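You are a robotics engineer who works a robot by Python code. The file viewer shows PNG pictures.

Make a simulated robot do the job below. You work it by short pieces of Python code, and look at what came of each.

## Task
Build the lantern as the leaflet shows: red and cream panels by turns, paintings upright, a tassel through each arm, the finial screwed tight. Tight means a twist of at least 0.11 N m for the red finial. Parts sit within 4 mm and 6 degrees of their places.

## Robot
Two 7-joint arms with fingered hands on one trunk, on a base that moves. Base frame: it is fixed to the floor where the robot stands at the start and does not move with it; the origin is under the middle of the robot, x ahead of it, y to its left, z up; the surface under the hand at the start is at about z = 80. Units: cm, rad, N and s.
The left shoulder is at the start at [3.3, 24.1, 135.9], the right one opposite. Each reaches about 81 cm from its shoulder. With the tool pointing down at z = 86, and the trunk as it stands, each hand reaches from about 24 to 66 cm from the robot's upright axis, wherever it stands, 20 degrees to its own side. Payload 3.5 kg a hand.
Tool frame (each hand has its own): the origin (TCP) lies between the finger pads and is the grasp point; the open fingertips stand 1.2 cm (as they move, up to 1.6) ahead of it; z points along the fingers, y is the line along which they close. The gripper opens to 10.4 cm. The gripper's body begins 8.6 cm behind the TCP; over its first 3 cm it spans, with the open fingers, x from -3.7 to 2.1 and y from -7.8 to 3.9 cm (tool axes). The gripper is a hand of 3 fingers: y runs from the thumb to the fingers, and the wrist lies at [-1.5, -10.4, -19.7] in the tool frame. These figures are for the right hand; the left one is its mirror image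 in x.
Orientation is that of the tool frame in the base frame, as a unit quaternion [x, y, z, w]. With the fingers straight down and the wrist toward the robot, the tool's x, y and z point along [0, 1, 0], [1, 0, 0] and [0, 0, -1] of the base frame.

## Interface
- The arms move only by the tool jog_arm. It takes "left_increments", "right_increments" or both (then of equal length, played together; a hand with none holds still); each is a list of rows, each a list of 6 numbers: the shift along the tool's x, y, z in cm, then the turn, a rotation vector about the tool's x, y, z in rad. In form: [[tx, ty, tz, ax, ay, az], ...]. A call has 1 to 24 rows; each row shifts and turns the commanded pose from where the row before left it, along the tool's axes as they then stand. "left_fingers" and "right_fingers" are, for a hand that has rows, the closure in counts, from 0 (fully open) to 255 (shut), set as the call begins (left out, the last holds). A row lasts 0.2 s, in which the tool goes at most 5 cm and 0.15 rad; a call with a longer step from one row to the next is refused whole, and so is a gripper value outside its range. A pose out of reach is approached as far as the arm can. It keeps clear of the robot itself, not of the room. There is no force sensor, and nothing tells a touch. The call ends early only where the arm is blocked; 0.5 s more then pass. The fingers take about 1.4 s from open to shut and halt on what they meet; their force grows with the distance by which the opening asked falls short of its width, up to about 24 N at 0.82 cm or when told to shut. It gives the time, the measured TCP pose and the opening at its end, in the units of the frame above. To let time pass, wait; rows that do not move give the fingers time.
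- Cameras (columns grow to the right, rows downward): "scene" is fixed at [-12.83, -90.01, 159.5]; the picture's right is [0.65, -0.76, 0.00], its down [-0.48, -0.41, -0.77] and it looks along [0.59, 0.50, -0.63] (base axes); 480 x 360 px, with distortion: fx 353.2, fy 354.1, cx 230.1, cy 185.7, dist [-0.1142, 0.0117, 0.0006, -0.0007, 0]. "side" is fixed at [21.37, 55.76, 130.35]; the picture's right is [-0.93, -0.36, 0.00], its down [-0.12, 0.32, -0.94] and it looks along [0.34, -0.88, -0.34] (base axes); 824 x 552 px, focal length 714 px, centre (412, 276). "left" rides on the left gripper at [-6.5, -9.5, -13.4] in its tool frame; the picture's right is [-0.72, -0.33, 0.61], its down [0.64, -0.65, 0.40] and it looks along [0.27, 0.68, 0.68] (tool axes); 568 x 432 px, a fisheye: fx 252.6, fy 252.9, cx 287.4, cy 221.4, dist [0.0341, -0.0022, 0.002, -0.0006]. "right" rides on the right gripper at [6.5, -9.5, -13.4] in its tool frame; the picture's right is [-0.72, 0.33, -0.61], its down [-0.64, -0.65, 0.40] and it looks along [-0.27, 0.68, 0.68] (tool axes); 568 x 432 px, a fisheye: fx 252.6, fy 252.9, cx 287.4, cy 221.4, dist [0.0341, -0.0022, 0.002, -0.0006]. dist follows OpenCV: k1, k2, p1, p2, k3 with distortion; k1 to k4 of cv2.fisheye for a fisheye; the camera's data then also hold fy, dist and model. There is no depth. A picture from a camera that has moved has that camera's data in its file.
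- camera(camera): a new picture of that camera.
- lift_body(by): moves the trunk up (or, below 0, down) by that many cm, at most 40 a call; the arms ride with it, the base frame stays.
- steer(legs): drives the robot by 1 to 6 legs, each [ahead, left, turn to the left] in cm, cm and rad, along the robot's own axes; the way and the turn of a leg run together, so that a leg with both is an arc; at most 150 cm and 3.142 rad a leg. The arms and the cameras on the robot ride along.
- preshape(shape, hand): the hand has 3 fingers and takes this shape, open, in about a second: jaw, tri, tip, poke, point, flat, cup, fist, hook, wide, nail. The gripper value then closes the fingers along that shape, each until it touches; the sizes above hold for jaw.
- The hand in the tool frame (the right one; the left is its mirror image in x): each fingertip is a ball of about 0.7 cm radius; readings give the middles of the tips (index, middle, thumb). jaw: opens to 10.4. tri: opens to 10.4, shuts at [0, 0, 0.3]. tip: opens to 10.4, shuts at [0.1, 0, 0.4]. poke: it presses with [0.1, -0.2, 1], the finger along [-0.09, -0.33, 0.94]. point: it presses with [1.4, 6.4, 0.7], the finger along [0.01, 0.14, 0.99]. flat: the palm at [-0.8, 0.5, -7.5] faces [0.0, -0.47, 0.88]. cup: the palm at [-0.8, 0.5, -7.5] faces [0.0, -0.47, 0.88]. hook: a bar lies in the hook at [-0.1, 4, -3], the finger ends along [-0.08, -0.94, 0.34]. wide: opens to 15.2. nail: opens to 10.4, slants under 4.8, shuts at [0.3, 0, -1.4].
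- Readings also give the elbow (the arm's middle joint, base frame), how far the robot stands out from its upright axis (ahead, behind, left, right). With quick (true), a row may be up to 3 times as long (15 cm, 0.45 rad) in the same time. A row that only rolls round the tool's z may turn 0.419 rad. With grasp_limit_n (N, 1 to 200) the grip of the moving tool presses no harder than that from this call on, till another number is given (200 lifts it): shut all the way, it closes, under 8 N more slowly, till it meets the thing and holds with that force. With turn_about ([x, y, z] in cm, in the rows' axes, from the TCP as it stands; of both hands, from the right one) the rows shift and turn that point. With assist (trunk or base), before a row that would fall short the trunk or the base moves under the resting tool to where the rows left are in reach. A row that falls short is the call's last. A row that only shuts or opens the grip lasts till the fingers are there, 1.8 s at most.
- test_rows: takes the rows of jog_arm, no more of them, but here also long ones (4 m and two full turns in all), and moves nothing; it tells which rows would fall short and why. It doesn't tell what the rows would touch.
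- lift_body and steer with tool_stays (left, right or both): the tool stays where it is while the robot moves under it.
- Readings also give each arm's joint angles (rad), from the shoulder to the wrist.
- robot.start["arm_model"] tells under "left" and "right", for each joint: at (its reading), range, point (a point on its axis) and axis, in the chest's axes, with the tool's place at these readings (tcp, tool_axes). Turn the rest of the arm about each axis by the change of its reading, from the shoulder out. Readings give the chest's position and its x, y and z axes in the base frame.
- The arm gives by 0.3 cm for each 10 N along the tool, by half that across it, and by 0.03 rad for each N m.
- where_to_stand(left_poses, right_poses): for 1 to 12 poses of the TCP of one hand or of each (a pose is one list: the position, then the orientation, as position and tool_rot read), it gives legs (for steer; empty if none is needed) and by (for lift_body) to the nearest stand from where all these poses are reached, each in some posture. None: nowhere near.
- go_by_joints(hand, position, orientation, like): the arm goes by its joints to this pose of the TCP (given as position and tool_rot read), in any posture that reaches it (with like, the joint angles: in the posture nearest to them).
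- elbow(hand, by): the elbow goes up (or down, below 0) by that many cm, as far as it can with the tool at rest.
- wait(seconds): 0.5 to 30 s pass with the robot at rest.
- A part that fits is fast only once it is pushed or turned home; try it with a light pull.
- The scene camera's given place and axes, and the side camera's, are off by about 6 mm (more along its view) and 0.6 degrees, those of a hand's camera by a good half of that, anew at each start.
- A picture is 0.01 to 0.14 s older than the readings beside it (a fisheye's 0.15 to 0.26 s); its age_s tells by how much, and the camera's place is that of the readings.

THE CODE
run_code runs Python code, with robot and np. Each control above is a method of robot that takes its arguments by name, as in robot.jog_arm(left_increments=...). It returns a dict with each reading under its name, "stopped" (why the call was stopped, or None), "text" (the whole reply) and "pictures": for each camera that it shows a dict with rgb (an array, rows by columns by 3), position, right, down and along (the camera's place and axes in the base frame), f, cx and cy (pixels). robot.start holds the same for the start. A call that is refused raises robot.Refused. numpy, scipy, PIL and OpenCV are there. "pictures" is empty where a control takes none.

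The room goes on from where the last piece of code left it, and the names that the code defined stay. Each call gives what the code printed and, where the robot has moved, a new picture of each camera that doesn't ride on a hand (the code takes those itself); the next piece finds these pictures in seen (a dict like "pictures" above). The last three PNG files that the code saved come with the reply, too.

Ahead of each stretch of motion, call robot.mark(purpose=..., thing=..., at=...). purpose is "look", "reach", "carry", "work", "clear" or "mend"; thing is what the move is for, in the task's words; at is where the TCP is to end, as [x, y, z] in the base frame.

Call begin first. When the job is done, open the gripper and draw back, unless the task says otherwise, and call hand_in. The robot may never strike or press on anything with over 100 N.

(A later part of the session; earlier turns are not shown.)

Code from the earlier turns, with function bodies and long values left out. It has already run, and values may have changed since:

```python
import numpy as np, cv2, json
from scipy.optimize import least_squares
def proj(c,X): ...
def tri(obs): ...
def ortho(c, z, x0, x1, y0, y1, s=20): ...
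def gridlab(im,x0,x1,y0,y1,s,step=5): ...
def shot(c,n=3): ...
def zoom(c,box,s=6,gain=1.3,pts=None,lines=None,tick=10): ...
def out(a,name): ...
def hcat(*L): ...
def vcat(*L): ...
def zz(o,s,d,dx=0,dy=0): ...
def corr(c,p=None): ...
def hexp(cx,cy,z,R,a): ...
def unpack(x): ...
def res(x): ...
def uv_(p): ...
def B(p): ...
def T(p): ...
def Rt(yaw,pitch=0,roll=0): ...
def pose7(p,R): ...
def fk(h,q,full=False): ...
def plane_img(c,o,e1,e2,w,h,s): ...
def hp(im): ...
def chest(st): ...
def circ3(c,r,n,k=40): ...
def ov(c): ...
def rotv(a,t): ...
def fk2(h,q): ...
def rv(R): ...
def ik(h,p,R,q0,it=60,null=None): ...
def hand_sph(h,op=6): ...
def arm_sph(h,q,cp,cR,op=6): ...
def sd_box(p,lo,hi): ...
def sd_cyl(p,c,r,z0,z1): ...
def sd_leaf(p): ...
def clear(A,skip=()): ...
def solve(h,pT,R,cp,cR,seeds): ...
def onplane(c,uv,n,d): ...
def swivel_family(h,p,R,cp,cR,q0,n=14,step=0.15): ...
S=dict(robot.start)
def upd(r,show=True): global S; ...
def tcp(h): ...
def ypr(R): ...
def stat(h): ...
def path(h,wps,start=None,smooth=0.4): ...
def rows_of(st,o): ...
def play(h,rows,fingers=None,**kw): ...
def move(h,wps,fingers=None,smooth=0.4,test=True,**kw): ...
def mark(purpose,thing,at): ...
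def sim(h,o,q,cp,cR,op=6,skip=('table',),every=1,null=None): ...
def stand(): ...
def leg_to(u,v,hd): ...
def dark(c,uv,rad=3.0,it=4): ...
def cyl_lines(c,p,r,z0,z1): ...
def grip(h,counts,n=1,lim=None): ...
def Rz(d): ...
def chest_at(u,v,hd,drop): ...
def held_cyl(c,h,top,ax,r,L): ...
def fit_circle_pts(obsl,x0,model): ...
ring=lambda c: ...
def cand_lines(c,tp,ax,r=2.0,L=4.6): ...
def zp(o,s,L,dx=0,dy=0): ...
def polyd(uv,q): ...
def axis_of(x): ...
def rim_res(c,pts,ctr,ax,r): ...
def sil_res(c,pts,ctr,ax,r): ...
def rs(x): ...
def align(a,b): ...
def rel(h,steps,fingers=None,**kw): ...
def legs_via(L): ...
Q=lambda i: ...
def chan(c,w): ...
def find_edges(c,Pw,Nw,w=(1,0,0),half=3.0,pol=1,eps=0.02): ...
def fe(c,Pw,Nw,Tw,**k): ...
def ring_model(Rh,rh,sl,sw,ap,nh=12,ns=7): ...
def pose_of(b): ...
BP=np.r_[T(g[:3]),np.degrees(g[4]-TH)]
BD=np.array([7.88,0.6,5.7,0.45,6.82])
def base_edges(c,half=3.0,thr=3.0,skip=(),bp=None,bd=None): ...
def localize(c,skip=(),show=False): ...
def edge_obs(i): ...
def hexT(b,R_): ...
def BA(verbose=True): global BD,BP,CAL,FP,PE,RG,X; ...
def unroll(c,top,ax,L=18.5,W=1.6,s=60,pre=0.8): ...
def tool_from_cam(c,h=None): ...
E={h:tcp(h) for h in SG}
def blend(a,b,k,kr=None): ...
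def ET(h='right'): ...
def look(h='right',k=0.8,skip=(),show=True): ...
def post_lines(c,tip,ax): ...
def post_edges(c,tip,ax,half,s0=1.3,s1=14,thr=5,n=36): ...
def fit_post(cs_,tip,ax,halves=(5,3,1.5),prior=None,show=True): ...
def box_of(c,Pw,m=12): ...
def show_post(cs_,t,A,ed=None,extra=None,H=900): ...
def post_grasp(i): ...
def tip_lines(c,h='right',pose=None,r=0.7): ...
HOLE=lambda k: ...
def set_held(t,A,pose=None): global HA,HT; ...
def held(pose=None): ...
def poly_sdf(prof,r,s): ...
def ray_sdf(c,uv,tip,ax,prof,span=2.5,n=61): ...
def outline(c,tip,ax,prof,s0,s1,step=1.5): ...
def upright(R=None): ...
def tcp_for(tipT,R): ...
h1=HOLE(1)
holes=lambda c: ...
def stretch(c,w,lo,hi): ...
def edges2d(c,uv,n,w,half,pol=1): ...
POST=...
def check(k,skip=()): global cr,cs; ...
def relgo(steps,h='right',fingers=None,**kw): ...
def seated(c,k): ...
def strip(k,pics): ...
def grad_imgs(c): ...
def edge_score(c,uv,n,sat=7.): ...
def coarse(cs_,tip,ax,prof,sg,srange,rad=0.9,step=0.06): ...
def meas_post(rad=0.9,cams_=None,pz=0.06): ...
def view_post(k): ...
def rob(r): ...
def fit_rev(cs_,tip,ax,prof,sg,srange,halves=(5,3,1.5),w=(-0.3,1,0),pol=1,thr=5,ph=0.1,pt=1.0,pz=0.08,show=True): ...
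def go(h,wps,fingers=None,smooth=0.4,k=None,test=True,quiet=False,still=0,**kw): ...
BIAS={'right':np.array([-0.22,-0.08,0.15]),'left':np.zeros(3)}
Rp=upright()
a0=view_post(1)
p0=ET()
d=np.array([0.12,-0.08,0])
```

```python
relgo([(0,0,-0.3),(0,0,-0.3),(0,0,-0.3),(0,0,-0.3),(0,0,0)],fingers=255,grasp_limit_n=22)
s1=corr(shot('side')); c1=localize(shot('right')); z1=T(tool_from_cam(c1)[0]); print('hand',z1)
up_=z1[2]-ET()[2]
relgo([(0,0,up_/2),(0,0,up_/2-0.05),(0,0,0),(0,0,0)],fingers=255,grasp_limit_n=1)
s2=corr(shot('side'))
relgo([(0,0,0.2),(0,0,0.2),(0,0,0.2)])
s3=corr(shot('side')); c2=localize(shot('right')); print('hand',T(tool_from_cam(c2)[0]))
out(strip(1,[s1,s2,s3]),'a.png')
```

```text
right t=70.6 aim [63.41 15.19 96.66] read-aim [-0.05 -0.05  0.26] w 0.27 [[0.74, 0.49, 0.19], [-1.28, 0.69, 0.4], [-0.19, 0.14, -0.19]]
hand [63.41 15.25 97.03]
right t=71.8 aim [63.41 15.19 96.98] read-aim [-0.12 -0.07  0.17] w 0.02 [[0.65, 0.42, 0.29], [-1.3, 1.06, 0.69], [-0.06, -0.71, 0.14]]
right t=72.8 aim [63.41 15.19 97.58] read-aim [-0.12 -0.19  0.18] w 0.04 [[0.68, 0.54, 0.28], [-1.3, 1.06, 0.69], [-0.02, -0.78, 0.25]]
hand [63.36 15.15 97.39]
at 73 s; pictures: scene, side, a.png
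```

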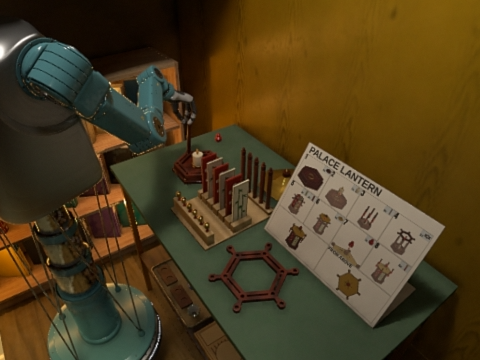

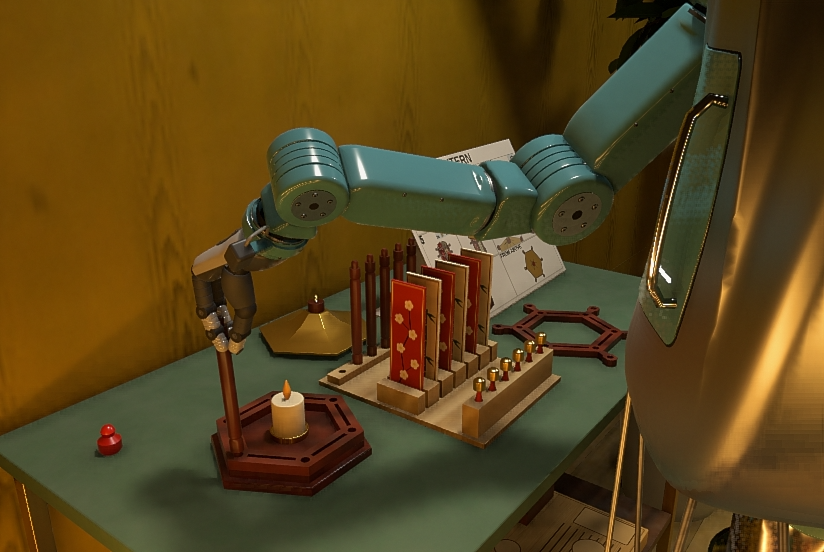

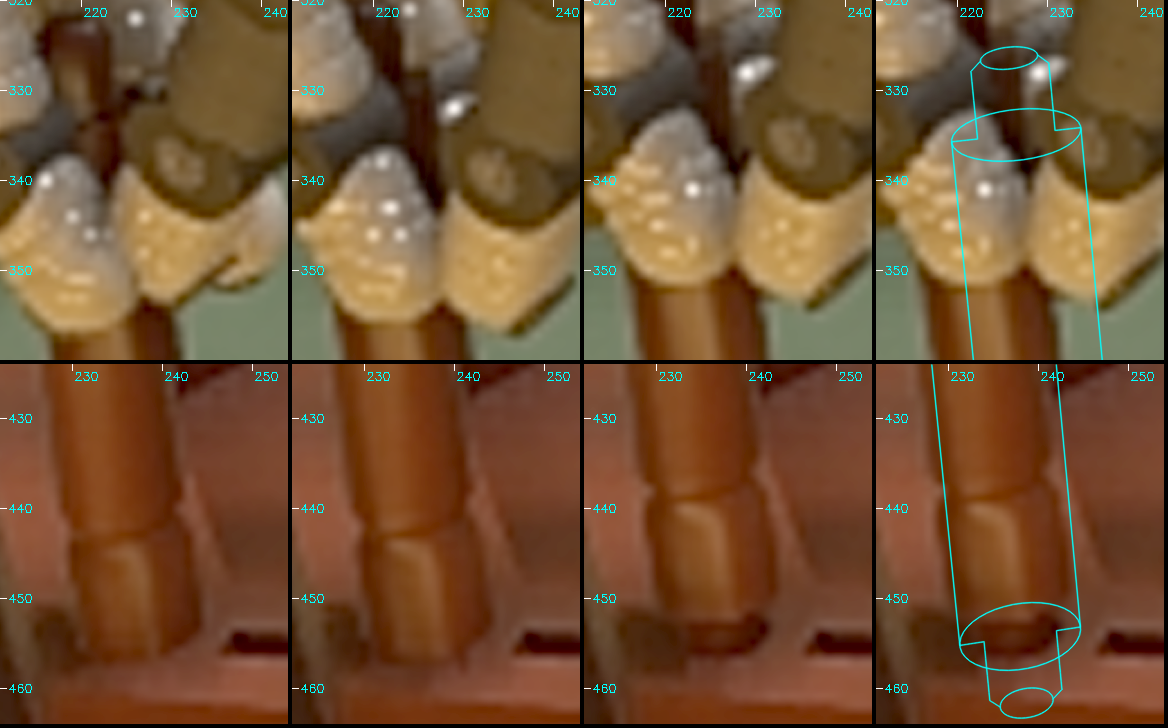

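```python
cr=look(); cs=corr(shot('side')); sc=corr(shot('scene'))
tt=B(HOLE(1)+[0,0,-0.45]); AA=B(axis_of([0.05,0.0]))
for ph in (1.0,):
    t2,A2,ed=fit_rev([cr,cs,sc],tt,AA,POST,15.2,(1.2,13.5),halves=(5,3,1.5),w=None,thr=4,ph=ph,pt=0.05)
p_,R_=tool_from_cam(cr); print('head in tool',R_.T@(t2+15.2*A2-p_))
out(hcat(vcat(zoom(cr,(185,225,335,325),6,1.5),zoom(cr,(185,225,335,325),6,1.5,lines=post_lines(cr,t2,A2))),zoom(cs,(195,290,260,465),6,1.5,lines=post_lines(cs,t2,A2)),zoom(sc,(165,90,215,165),8,1.5,lines=post_lines(sc,t2,A2))),'a.png')
```

```text
loc 136 med 0.17 [-0.23 -0.08  0.21] [ 0.12 -0.1  -0.01]
  vision-E [-0.04 -0.04 -0.16] [-0.39  0.02  0.  ] read-vision [-0.09 -0.15  0.34]
  tip [63.59 15.12 82.52] tilt [ 4.57 -0.68] n [117, 145, 39] shift [-0.01 -0.   -0.41  0.29 -0.02  0.01  0.03  0.  ] sd [0.03 0.04 0.07]
head in tool [-0.21  1.44 -0.16]
at 73 s; pictures: a.png
```

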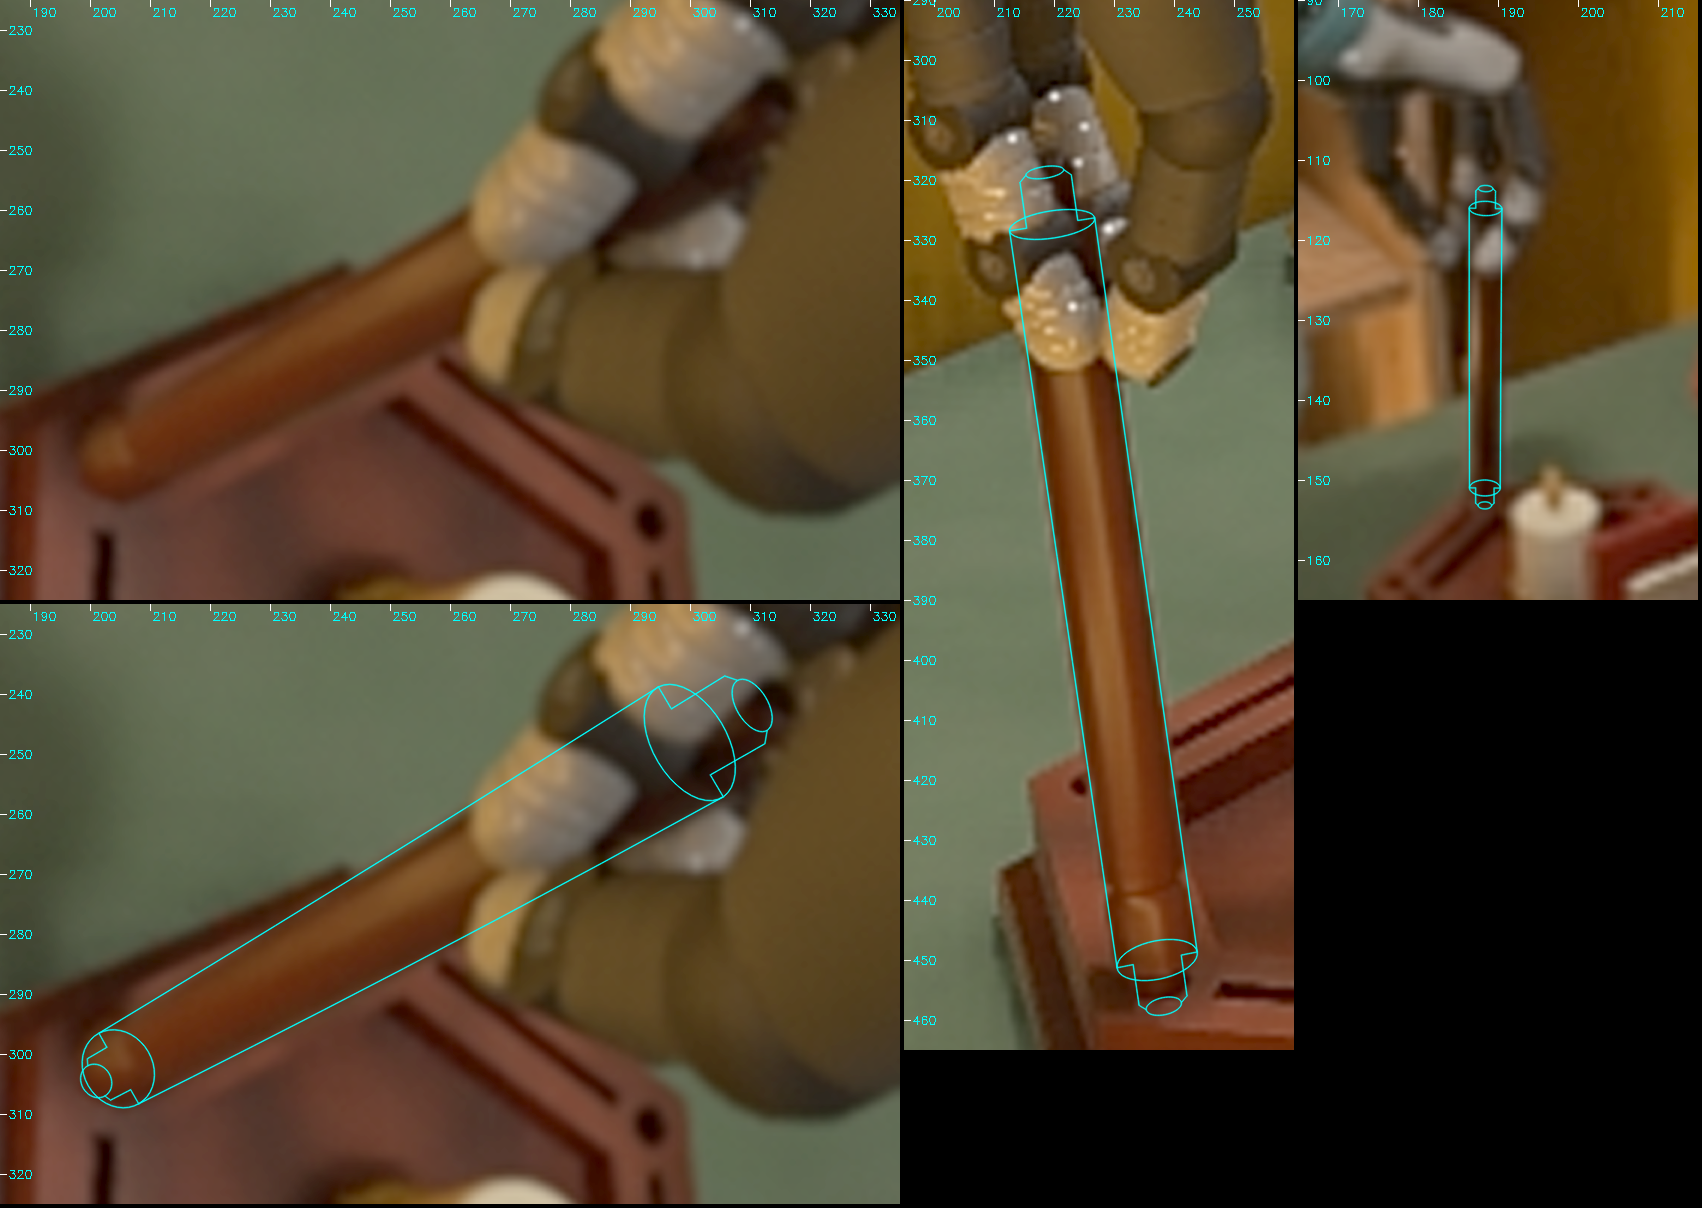

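```python
mark('mend','post',ET()+[-1.2,0.2,-1])
def post_state(k,guess=None,zt=-1):
    global cr,cs,sc
    cr=look(show=False,k=0); cs=corr(shot('side')); sc=corr(shot('scene')); p_,R_=tool_from_cam(cr)
    tt=B(HOLE(k)+[0,0,zt]); hd=p_+R_@(HT+15.2*HA); AA=(hd-tt)/np.linalg.norm(hd-tt)
    t2,A2,ed=fit_rev([cr,cs,sc],tt,AA,POST,15.2,(1.2,13.5),halves=(5,3,1.5),w=None,thr=4,ph=1.0,pt=0.05)
    set_held(t2,A2,(p_,R_)); print('head in tool',HT+15.2*HA,'hand-aim',T(p_-E['right'][0]))
    return hcat(zoom(cr,(185,225,335,325),5,1.5,lines=post_lines(cr,t2,A2)),zoom(cs,(195,290,260,465),4,1.5),zoom(cs,(195,290,260,465),4,1.5,lines=post_lines(cs,t2,A2)+holes(cs)))
set_held(t2,A2,(p_,R_))
relgo([(-0.4,0.06,-0.1),(-0.4,0.06,-0.15),(-0.4,0.06,-0.2),(0,0,-0.2),(0,0,-0.2),(0,0,0)],grasp_limit_n=5)
out(post_state(1),'a.png')
```

```text
right t=74.1 aim [62.18 15.34 96.6 ] read-aim [-0.19 -0.07  0.42] w 0.01 [[0.73, 0.5, 0.48], [-1.35, 0.83, 0.58], [-0.05, -0.52, 0.24]]
  tip [63.59 15.14 81.98] tilt [ 0.74 -0.76] n [99, 137, 38] shift [-0.01 -0.02 -0.19  0.2  -0.01  0.02  0.03 -0.  ] sd [0.03 0.04 0.08]
head in tool [-0.35  1.66 -0.11] hand-aim [-0.05 -0.05  0.34]
at 74 s; pictures: scene, side, a.png
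```

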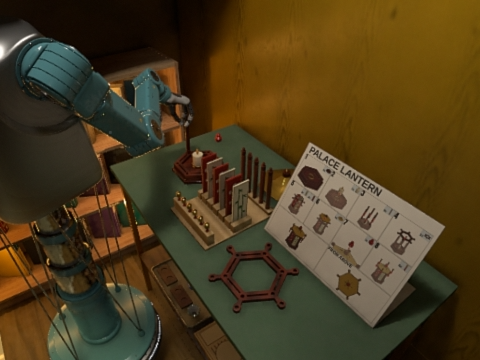

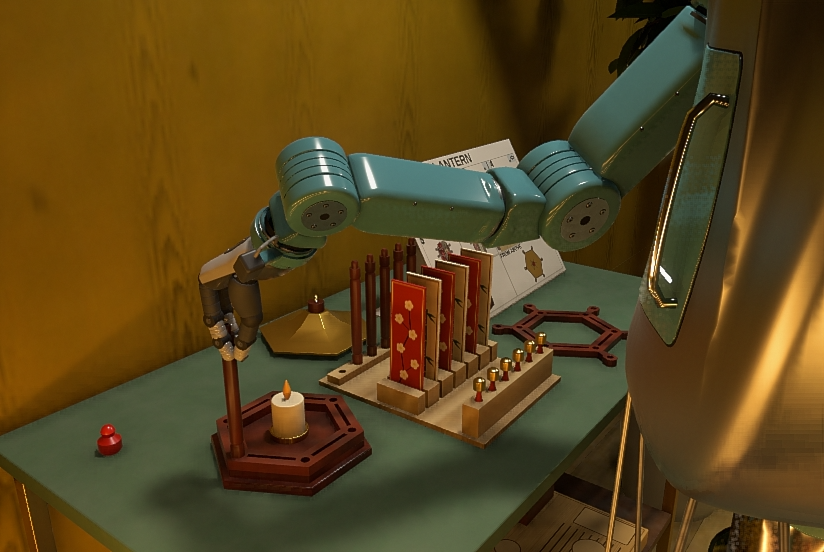

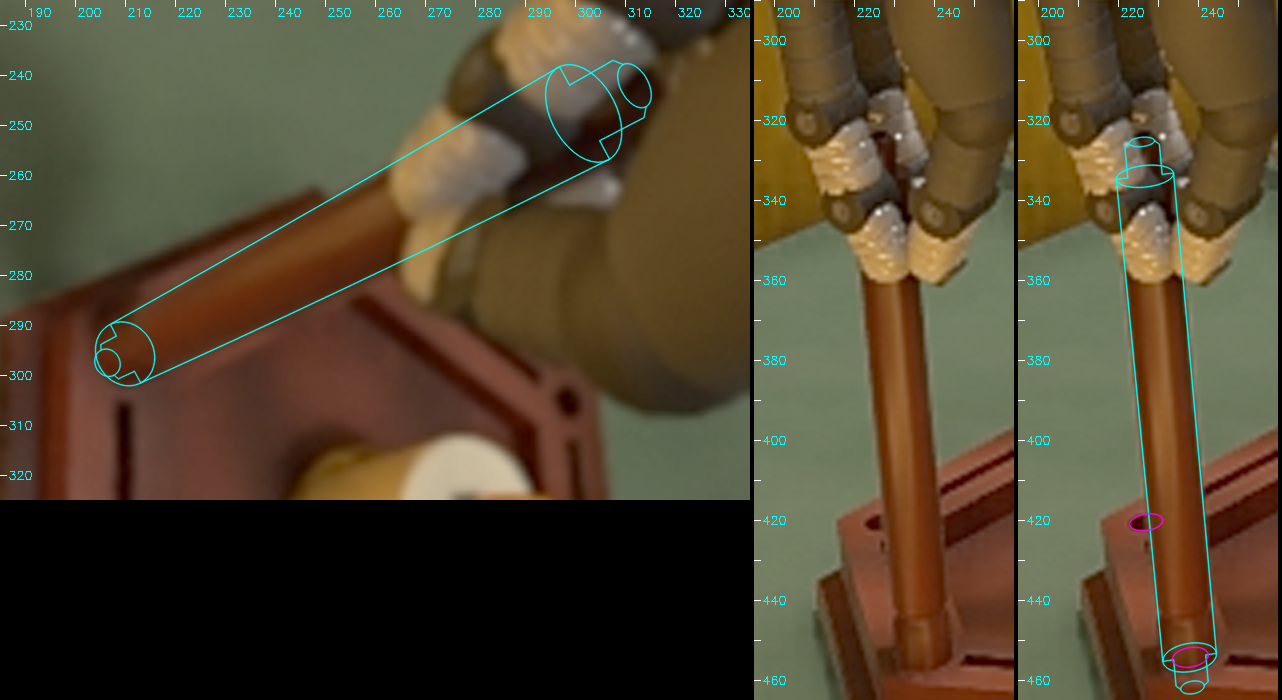

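```python
relgo([(-0.3,0.03,-0.1),(-0.35,0.03,-0.1),(-0.35,0.03,-0.05),(-0.2,0.03,0),(0,0,0)])
out(post_state(1),'a.png')
```

```text
right t=75.3 aim [60.98 15.46 96.35] read-aim [-0.12 -0.02  0.69] w 0.01 [[0.73, 0.5, 0.48], [-1.35, 0.83, 0.58], [-0.05, -0.52, 0.24]]
  tip [63.61 15.14 81.98] tilt [-3.54  0.1 ] n [90, 132, 36] shift [-0.03 -0.02  0.06 -0.08 -0.    0.01  0.03 -0.  ] sd [0.03 0.04 0.07]
head in tool [-0.3   1.59 -0.11] hand-aim [ 0.1  -0.    0.57]
at 75 s; pictures: scene, side, a.png
```

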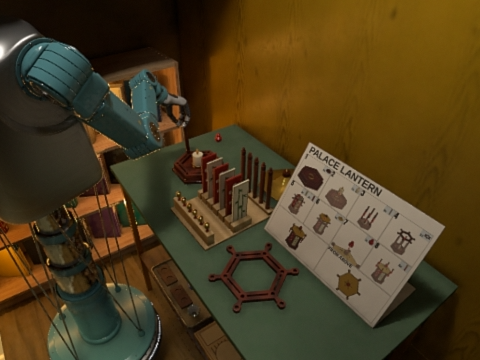

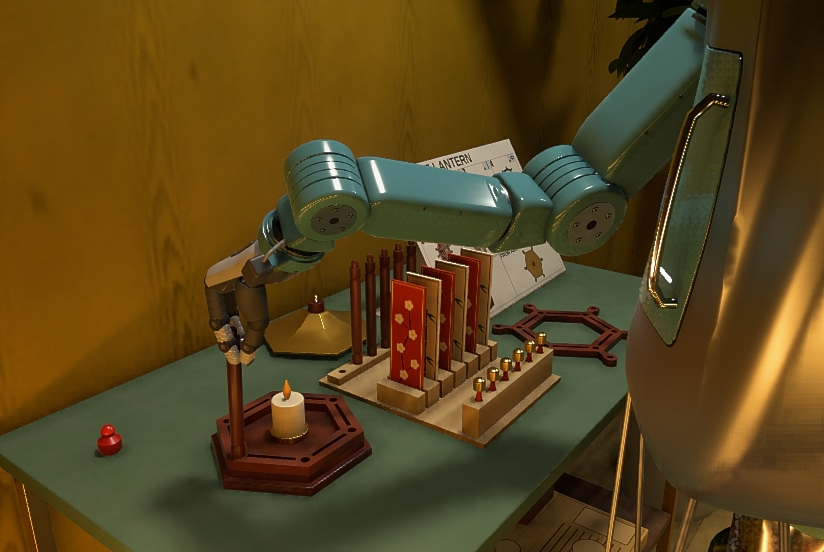

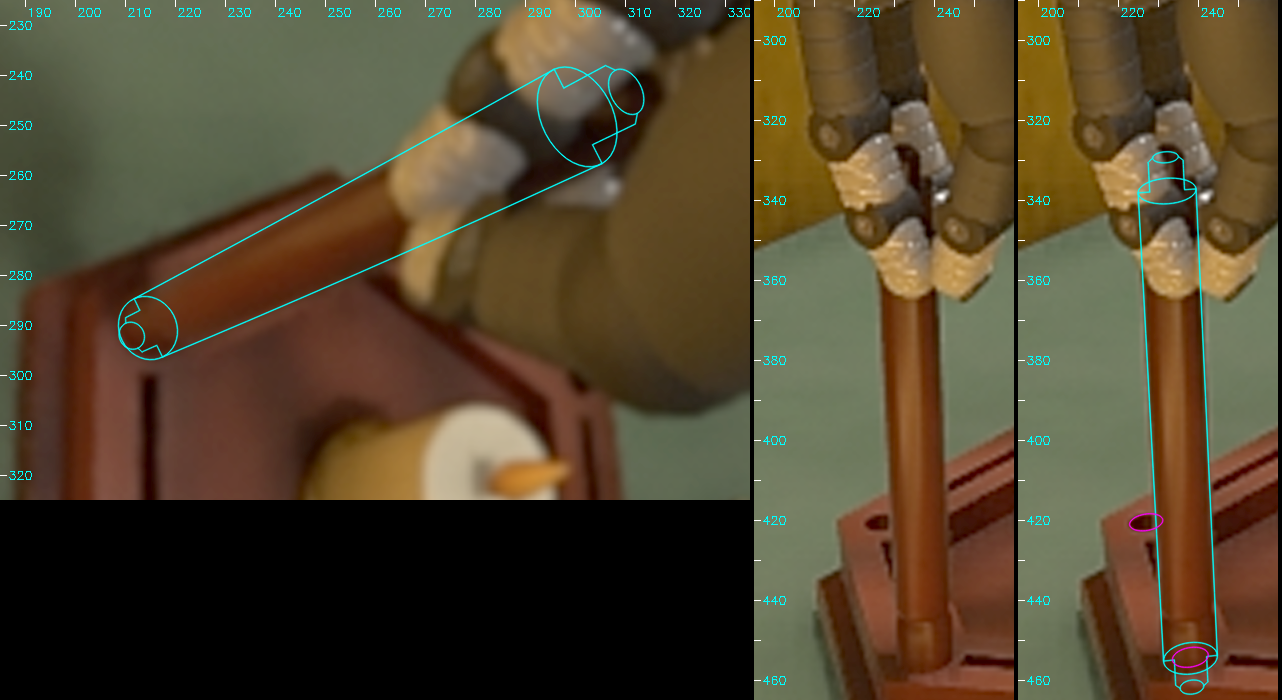

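```python
relgo([(0,0,0.3),(-0.15,0,0.3),(-0.35,0,0.1),(-0.35,0,0.05),(0,0,0)],grasp_limit_n=1)
a=post_state(1)
def fit_base(c,show=True):
    bp=BP.copy(); Pm=ring_model(*BD)[0]
    for half in (4,2,1.5):
        idx,e,n=base_edges(c,half,4,bp=bp)
        def f(x):
            p_,R_=pose_of([x[0],x[1],BP[2],x[2]]); return rob(((proj(c,Pm[idx]@R_.T+p_)-e)*n).sum(1)/0.4)
        s=least_squares(f,bp[[0,1,3]]); bp[[0,1,3]]=s.x
    if show: print('base moved',bp-BP,len(idx))
    return bp
fit_base(cs); out(a,'a.png')
```

```text
right t=76.4 aim [60.13 15.46 97.1 ] read-aim [-0.2  -0.17  0.25] w 0.05 [[0.7, 0.46, 0.3], [-1.25, 1.08, 0.67], [-0.06, -0.7, 0.25]]
  tip [63.62 15.16 82.01] tilt [-6.96  0.26] n [90, 125, 36] shift [-0.05 -0.03  0.11 -0.18  0.01 -0.01  0.03 -0.  ] sd [0.03 0.04 0.08]
head in tool [-0.15  1.45  0.31] hand-aim [ 0.17 -0.08  0.21]
base moved [ 0.    0.01  0.   -0.04] 130
at 76 s; pictures: scene, side, a.png
```

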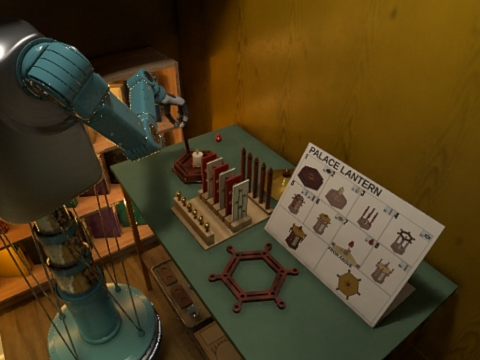

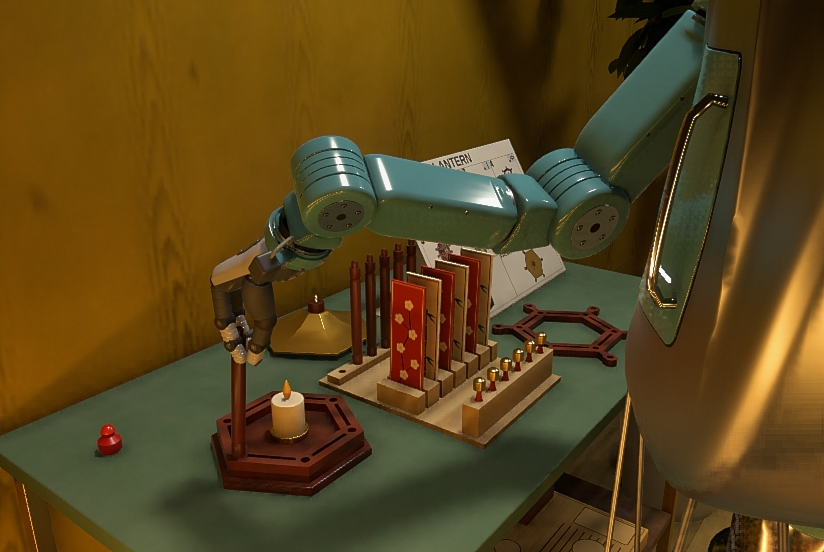

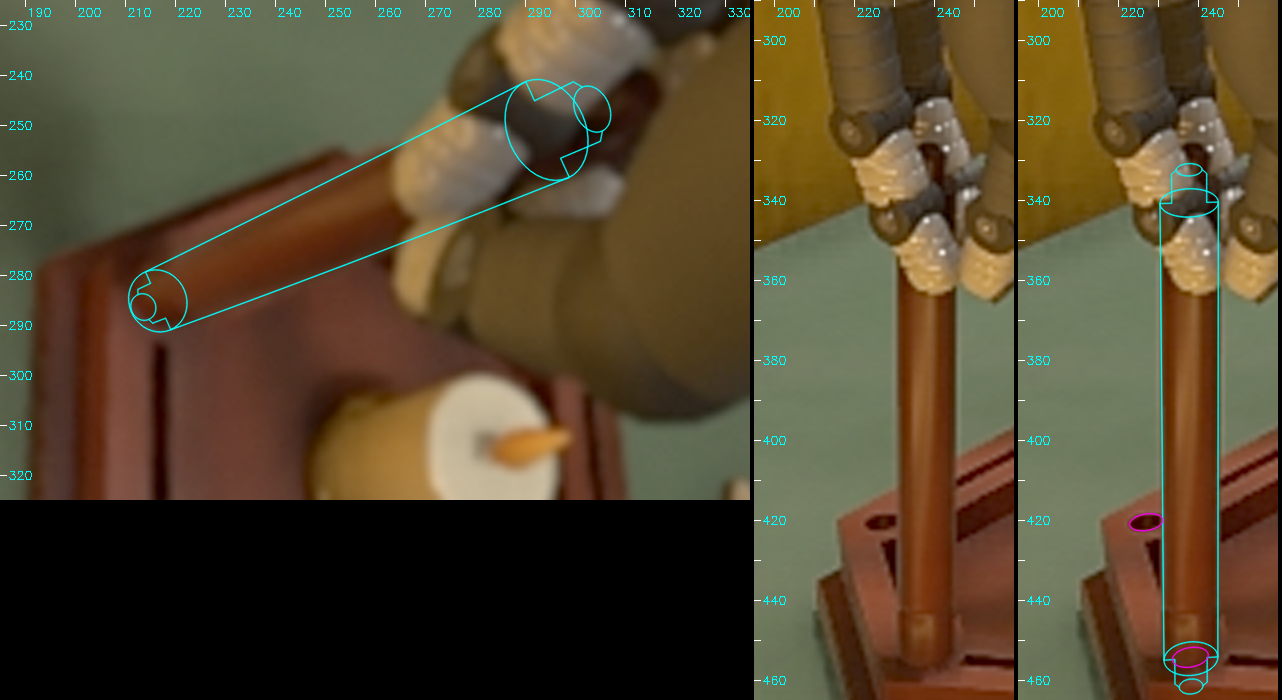

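```python
def base_tilt(c):
    Pm=ring_model(*BD)[0]; p0_,R0_=pose_of(BP); idx,e,n=base_edges(c,3,4); Pw=Pm[idx]@R0_.T+p0_
    r=((e-proj(c,Pw))*n).sum(1); Tn=T(Pw); far=Tn[:,0]>BP[0]
    return [np.linalg.lstsq(n[m][np.abs(r[m])<2.5],r[m][np.abs(r[m])<2.5],rcond=None)[0] for m in (far,~far)]
print(base_tilt(cs))
relgo([(0,0,-0.15),(-0.2,0,-0.15),(-0.2,0,-0.05),(0,0,0)])
a=post_state(1); print(base_tilt(cs)); out(a,'a.png')
```

```text
[array([-0.38,  0.08]), array([0.  , 0.03])]
right t=77.3 aim [59.73 15.46 96.75] read-aim [-0.15 -0.16  0.33] w 0.1 [[0.7, 0.46, 0.3], [-1.25, 1.08, 0.67], [0.03, -0.79, 0.16]]
  tip [63.62 15.17 82.  ] tilt [-7.73 -0.53] n [86, 130, 41] shift [-0.05 -0.04 -0.28  0.27 -0.    0.01  0.03 -0.  ] sd [0.03 0.04 0.08]
head in tool [-0.34  1.76 -0.  ] hand-aim [ 0.07 -0.09  0.18]
[array([-0.44,  0.06]), array([0.04, 0.1 ])]
at 77 s; pictures: scene, side, a.png
```

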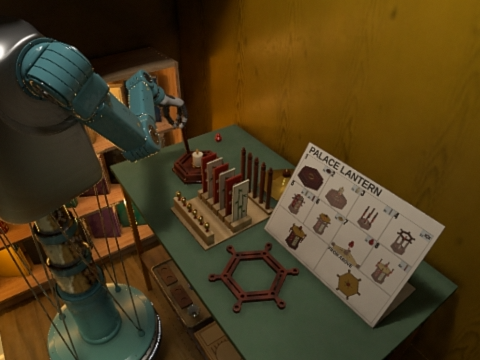

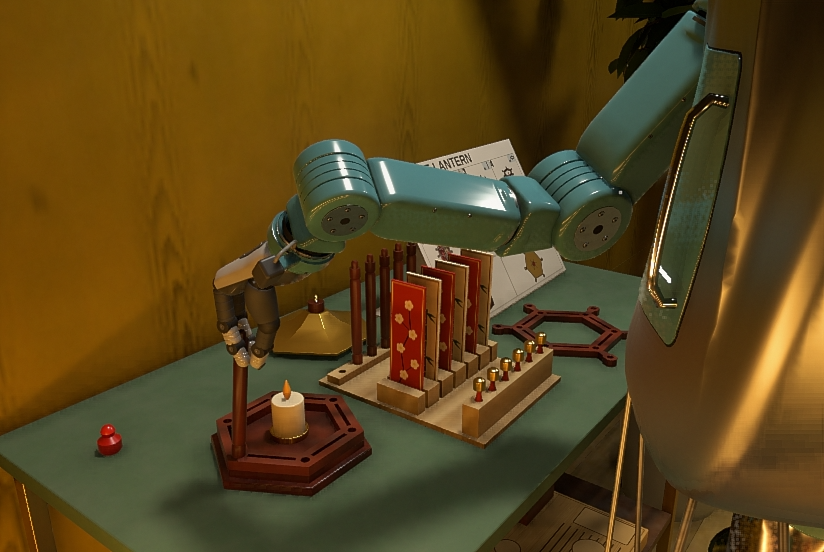

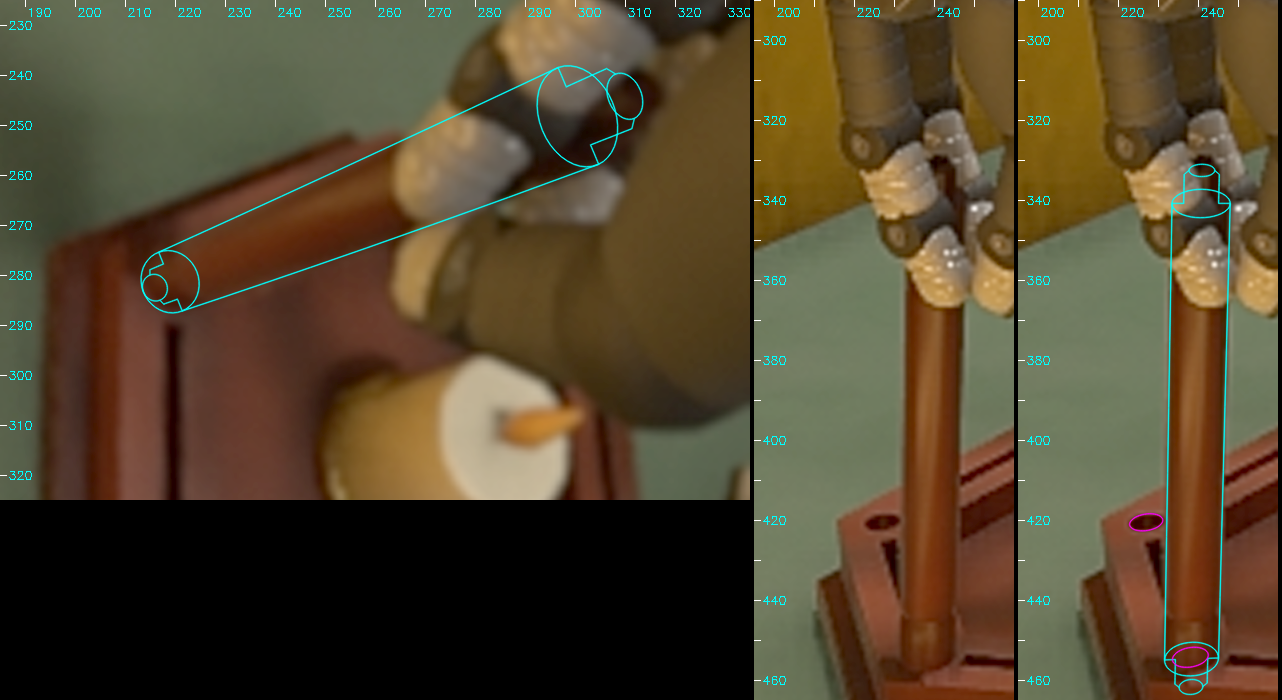

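```python
relgo([(-0.25,0,0),(-0.25,0,0),(0,0,0)])
a=post_state(1); print(base_tilt(cs)); out(a,'a.png')
```

```text
right t=78.0 aim [59.23 15.46 96.75] read-aim [-0.18 -0.09  0.23] w 0.1 [[0.7, 0.46, 0.3], [-1.25, 1.08, 0.67], [0.03, -0.79, 0.16]]
  tip [63.62 15.15 81.99] tilt [-9.12 -0.43] n [78, 124, 44] shift [-0.04 -0.02 -0.08 -0.03  0.   -0.01  0.03 -0.  ] sd [0.03 0.04 0.08]
head in tool [-0.3   1.85  0.12] hand-aim [ 0.11 -0.13  0.23]
[array([-0.36,  0.06]), array([0.05, 0.1 ])]
at 78 s; pictures: scene, side, a.png
```

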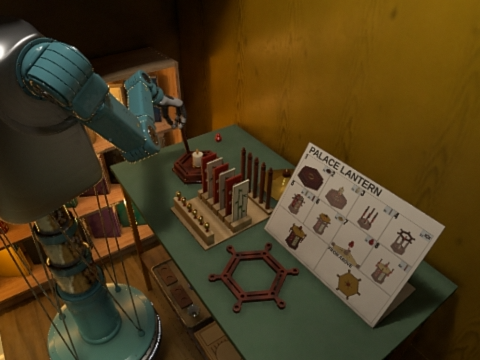

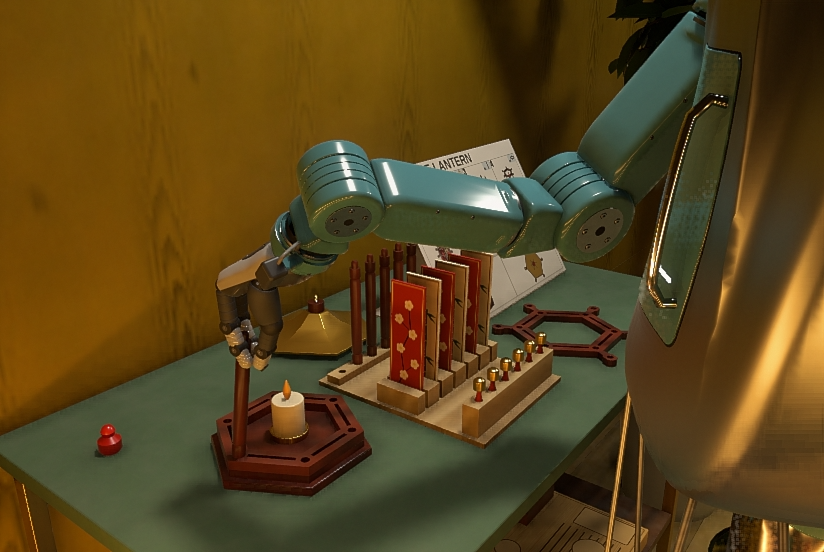

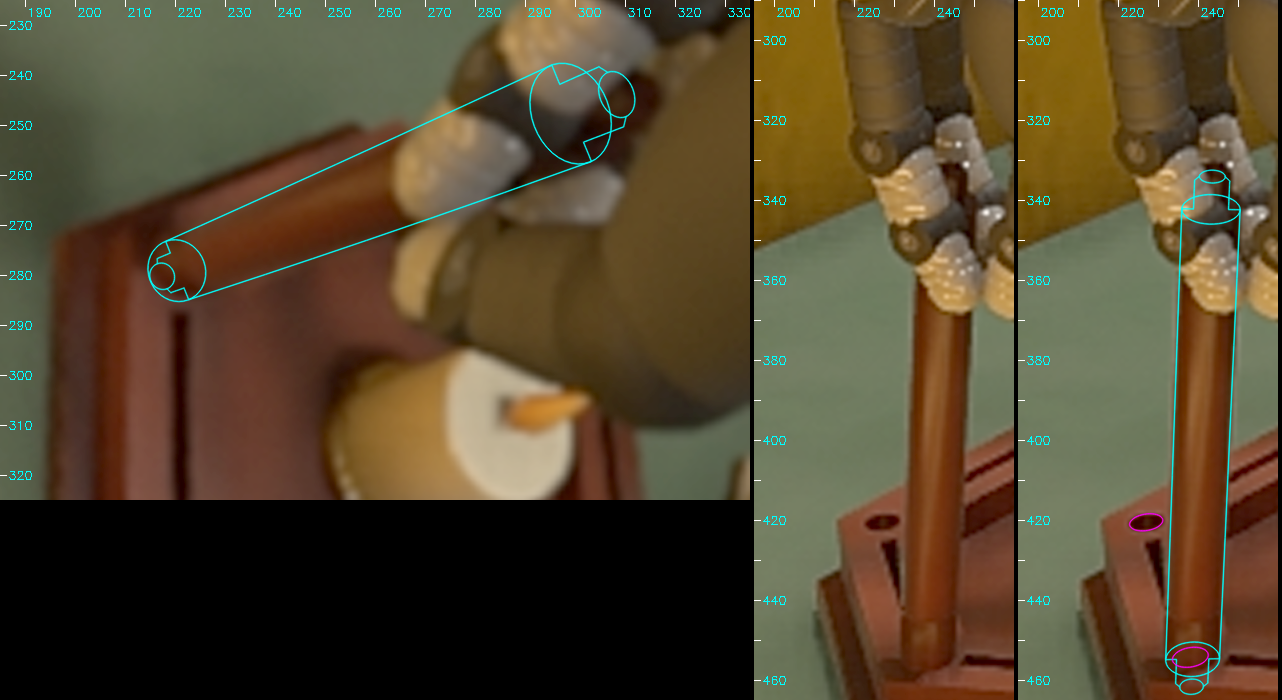

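```python
relgo([(-0.35,0,-0.05),(-0.35,0,-0.05),(0,0,0)])
a=post_state(1); print(base_tilt(cs)); out(hcat(a,zoom(cs,(220,430,260,470),12,1.6)),'a.png')
```

```text
right t=78.9 aim [58.53 15.46 96.65] read-aim [-0.12 -0.17  0.3 ] w 0.12 [[0.74, 0.62, 0.31], [-1.25, 1.08, 0.67], [0.03, -0.79, 0.16]]
  tip [63.62 15.15 81.99] tilt [-10.45  -1.  ] n [87, 127, 43] shift [-0.05 -0.02 -0.23  0.27 -0.01 -0.01  0.02 -0.  ] sd [0.03 0.04 0.08]
head in tool [-0.5   2.12 -0.03] hand-aim [ 0.2  -0.07  0.1 ]
[array([-0.31,  0.1 ]), array([0.05, 0.12])]
at 79 s; pictures: scene, side, a.png
```

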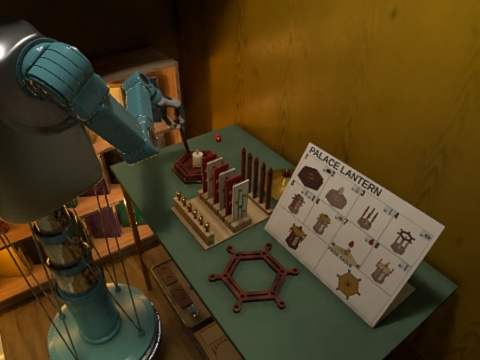

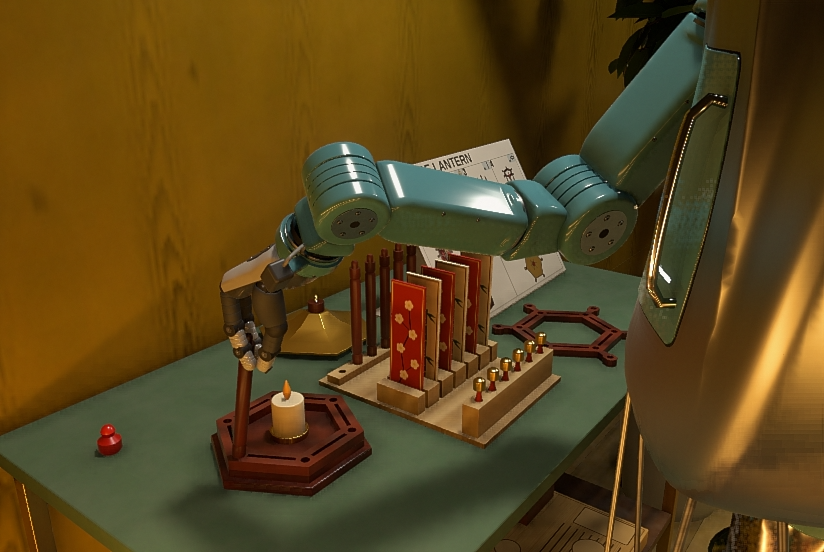

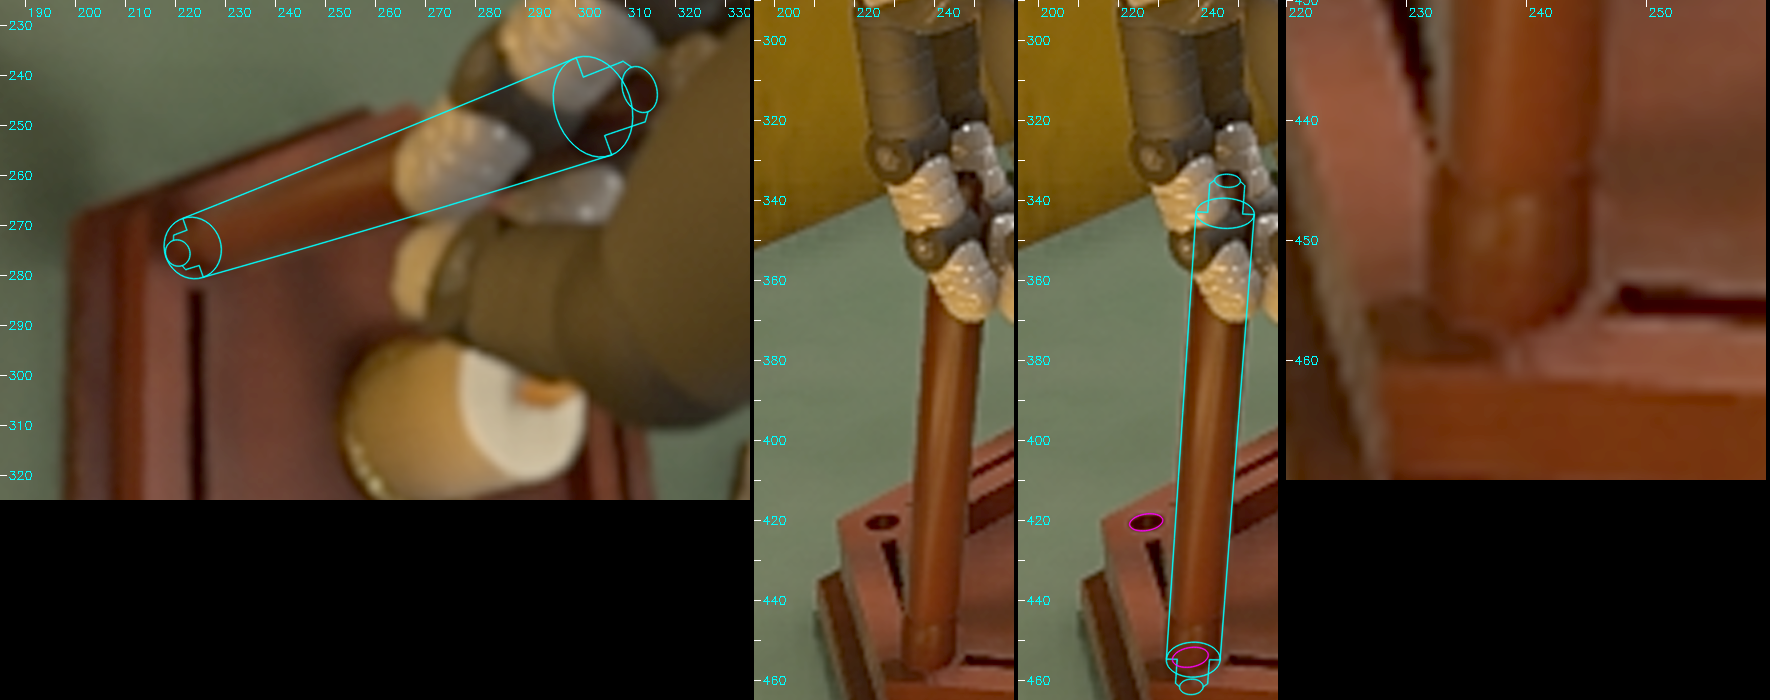

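```python
p0=ET(); d=np.array([61.9,15.4,96.85])-p0
relgo([d*0.15,d*0.25,d*0.25,d*0.25,d*0.1,d*0])
a=post_state(1); print(base_tilt(cs)); out(a,'a.png')
```

```text
right t=80.1 aim [61.9  15.4  96.85] read-aim [-0.32 -0.17  0.3 ] w 0.01 [[0.66, 0.41, 0.32], [-1.3, 1.01, 0.75], [0.03, -0.79, 0.16]]
  tip [63.59 15.15 81.98] tilt [-0.21 -0.44] n [103, 136, 40] shift [-0.02 -0.03  0.33 -0.23 -0.01  0.01  0.03 -0.  ] sd [0.03 0.04 0.08]
head in tool [-0.37  1.74 -0.11] hand-aim [-0.1  -0.    0.11]
[array([-0.43,  0.15]), array([0.09, 0.11])]
at 80 s; pictures: scene, side, a.png
```

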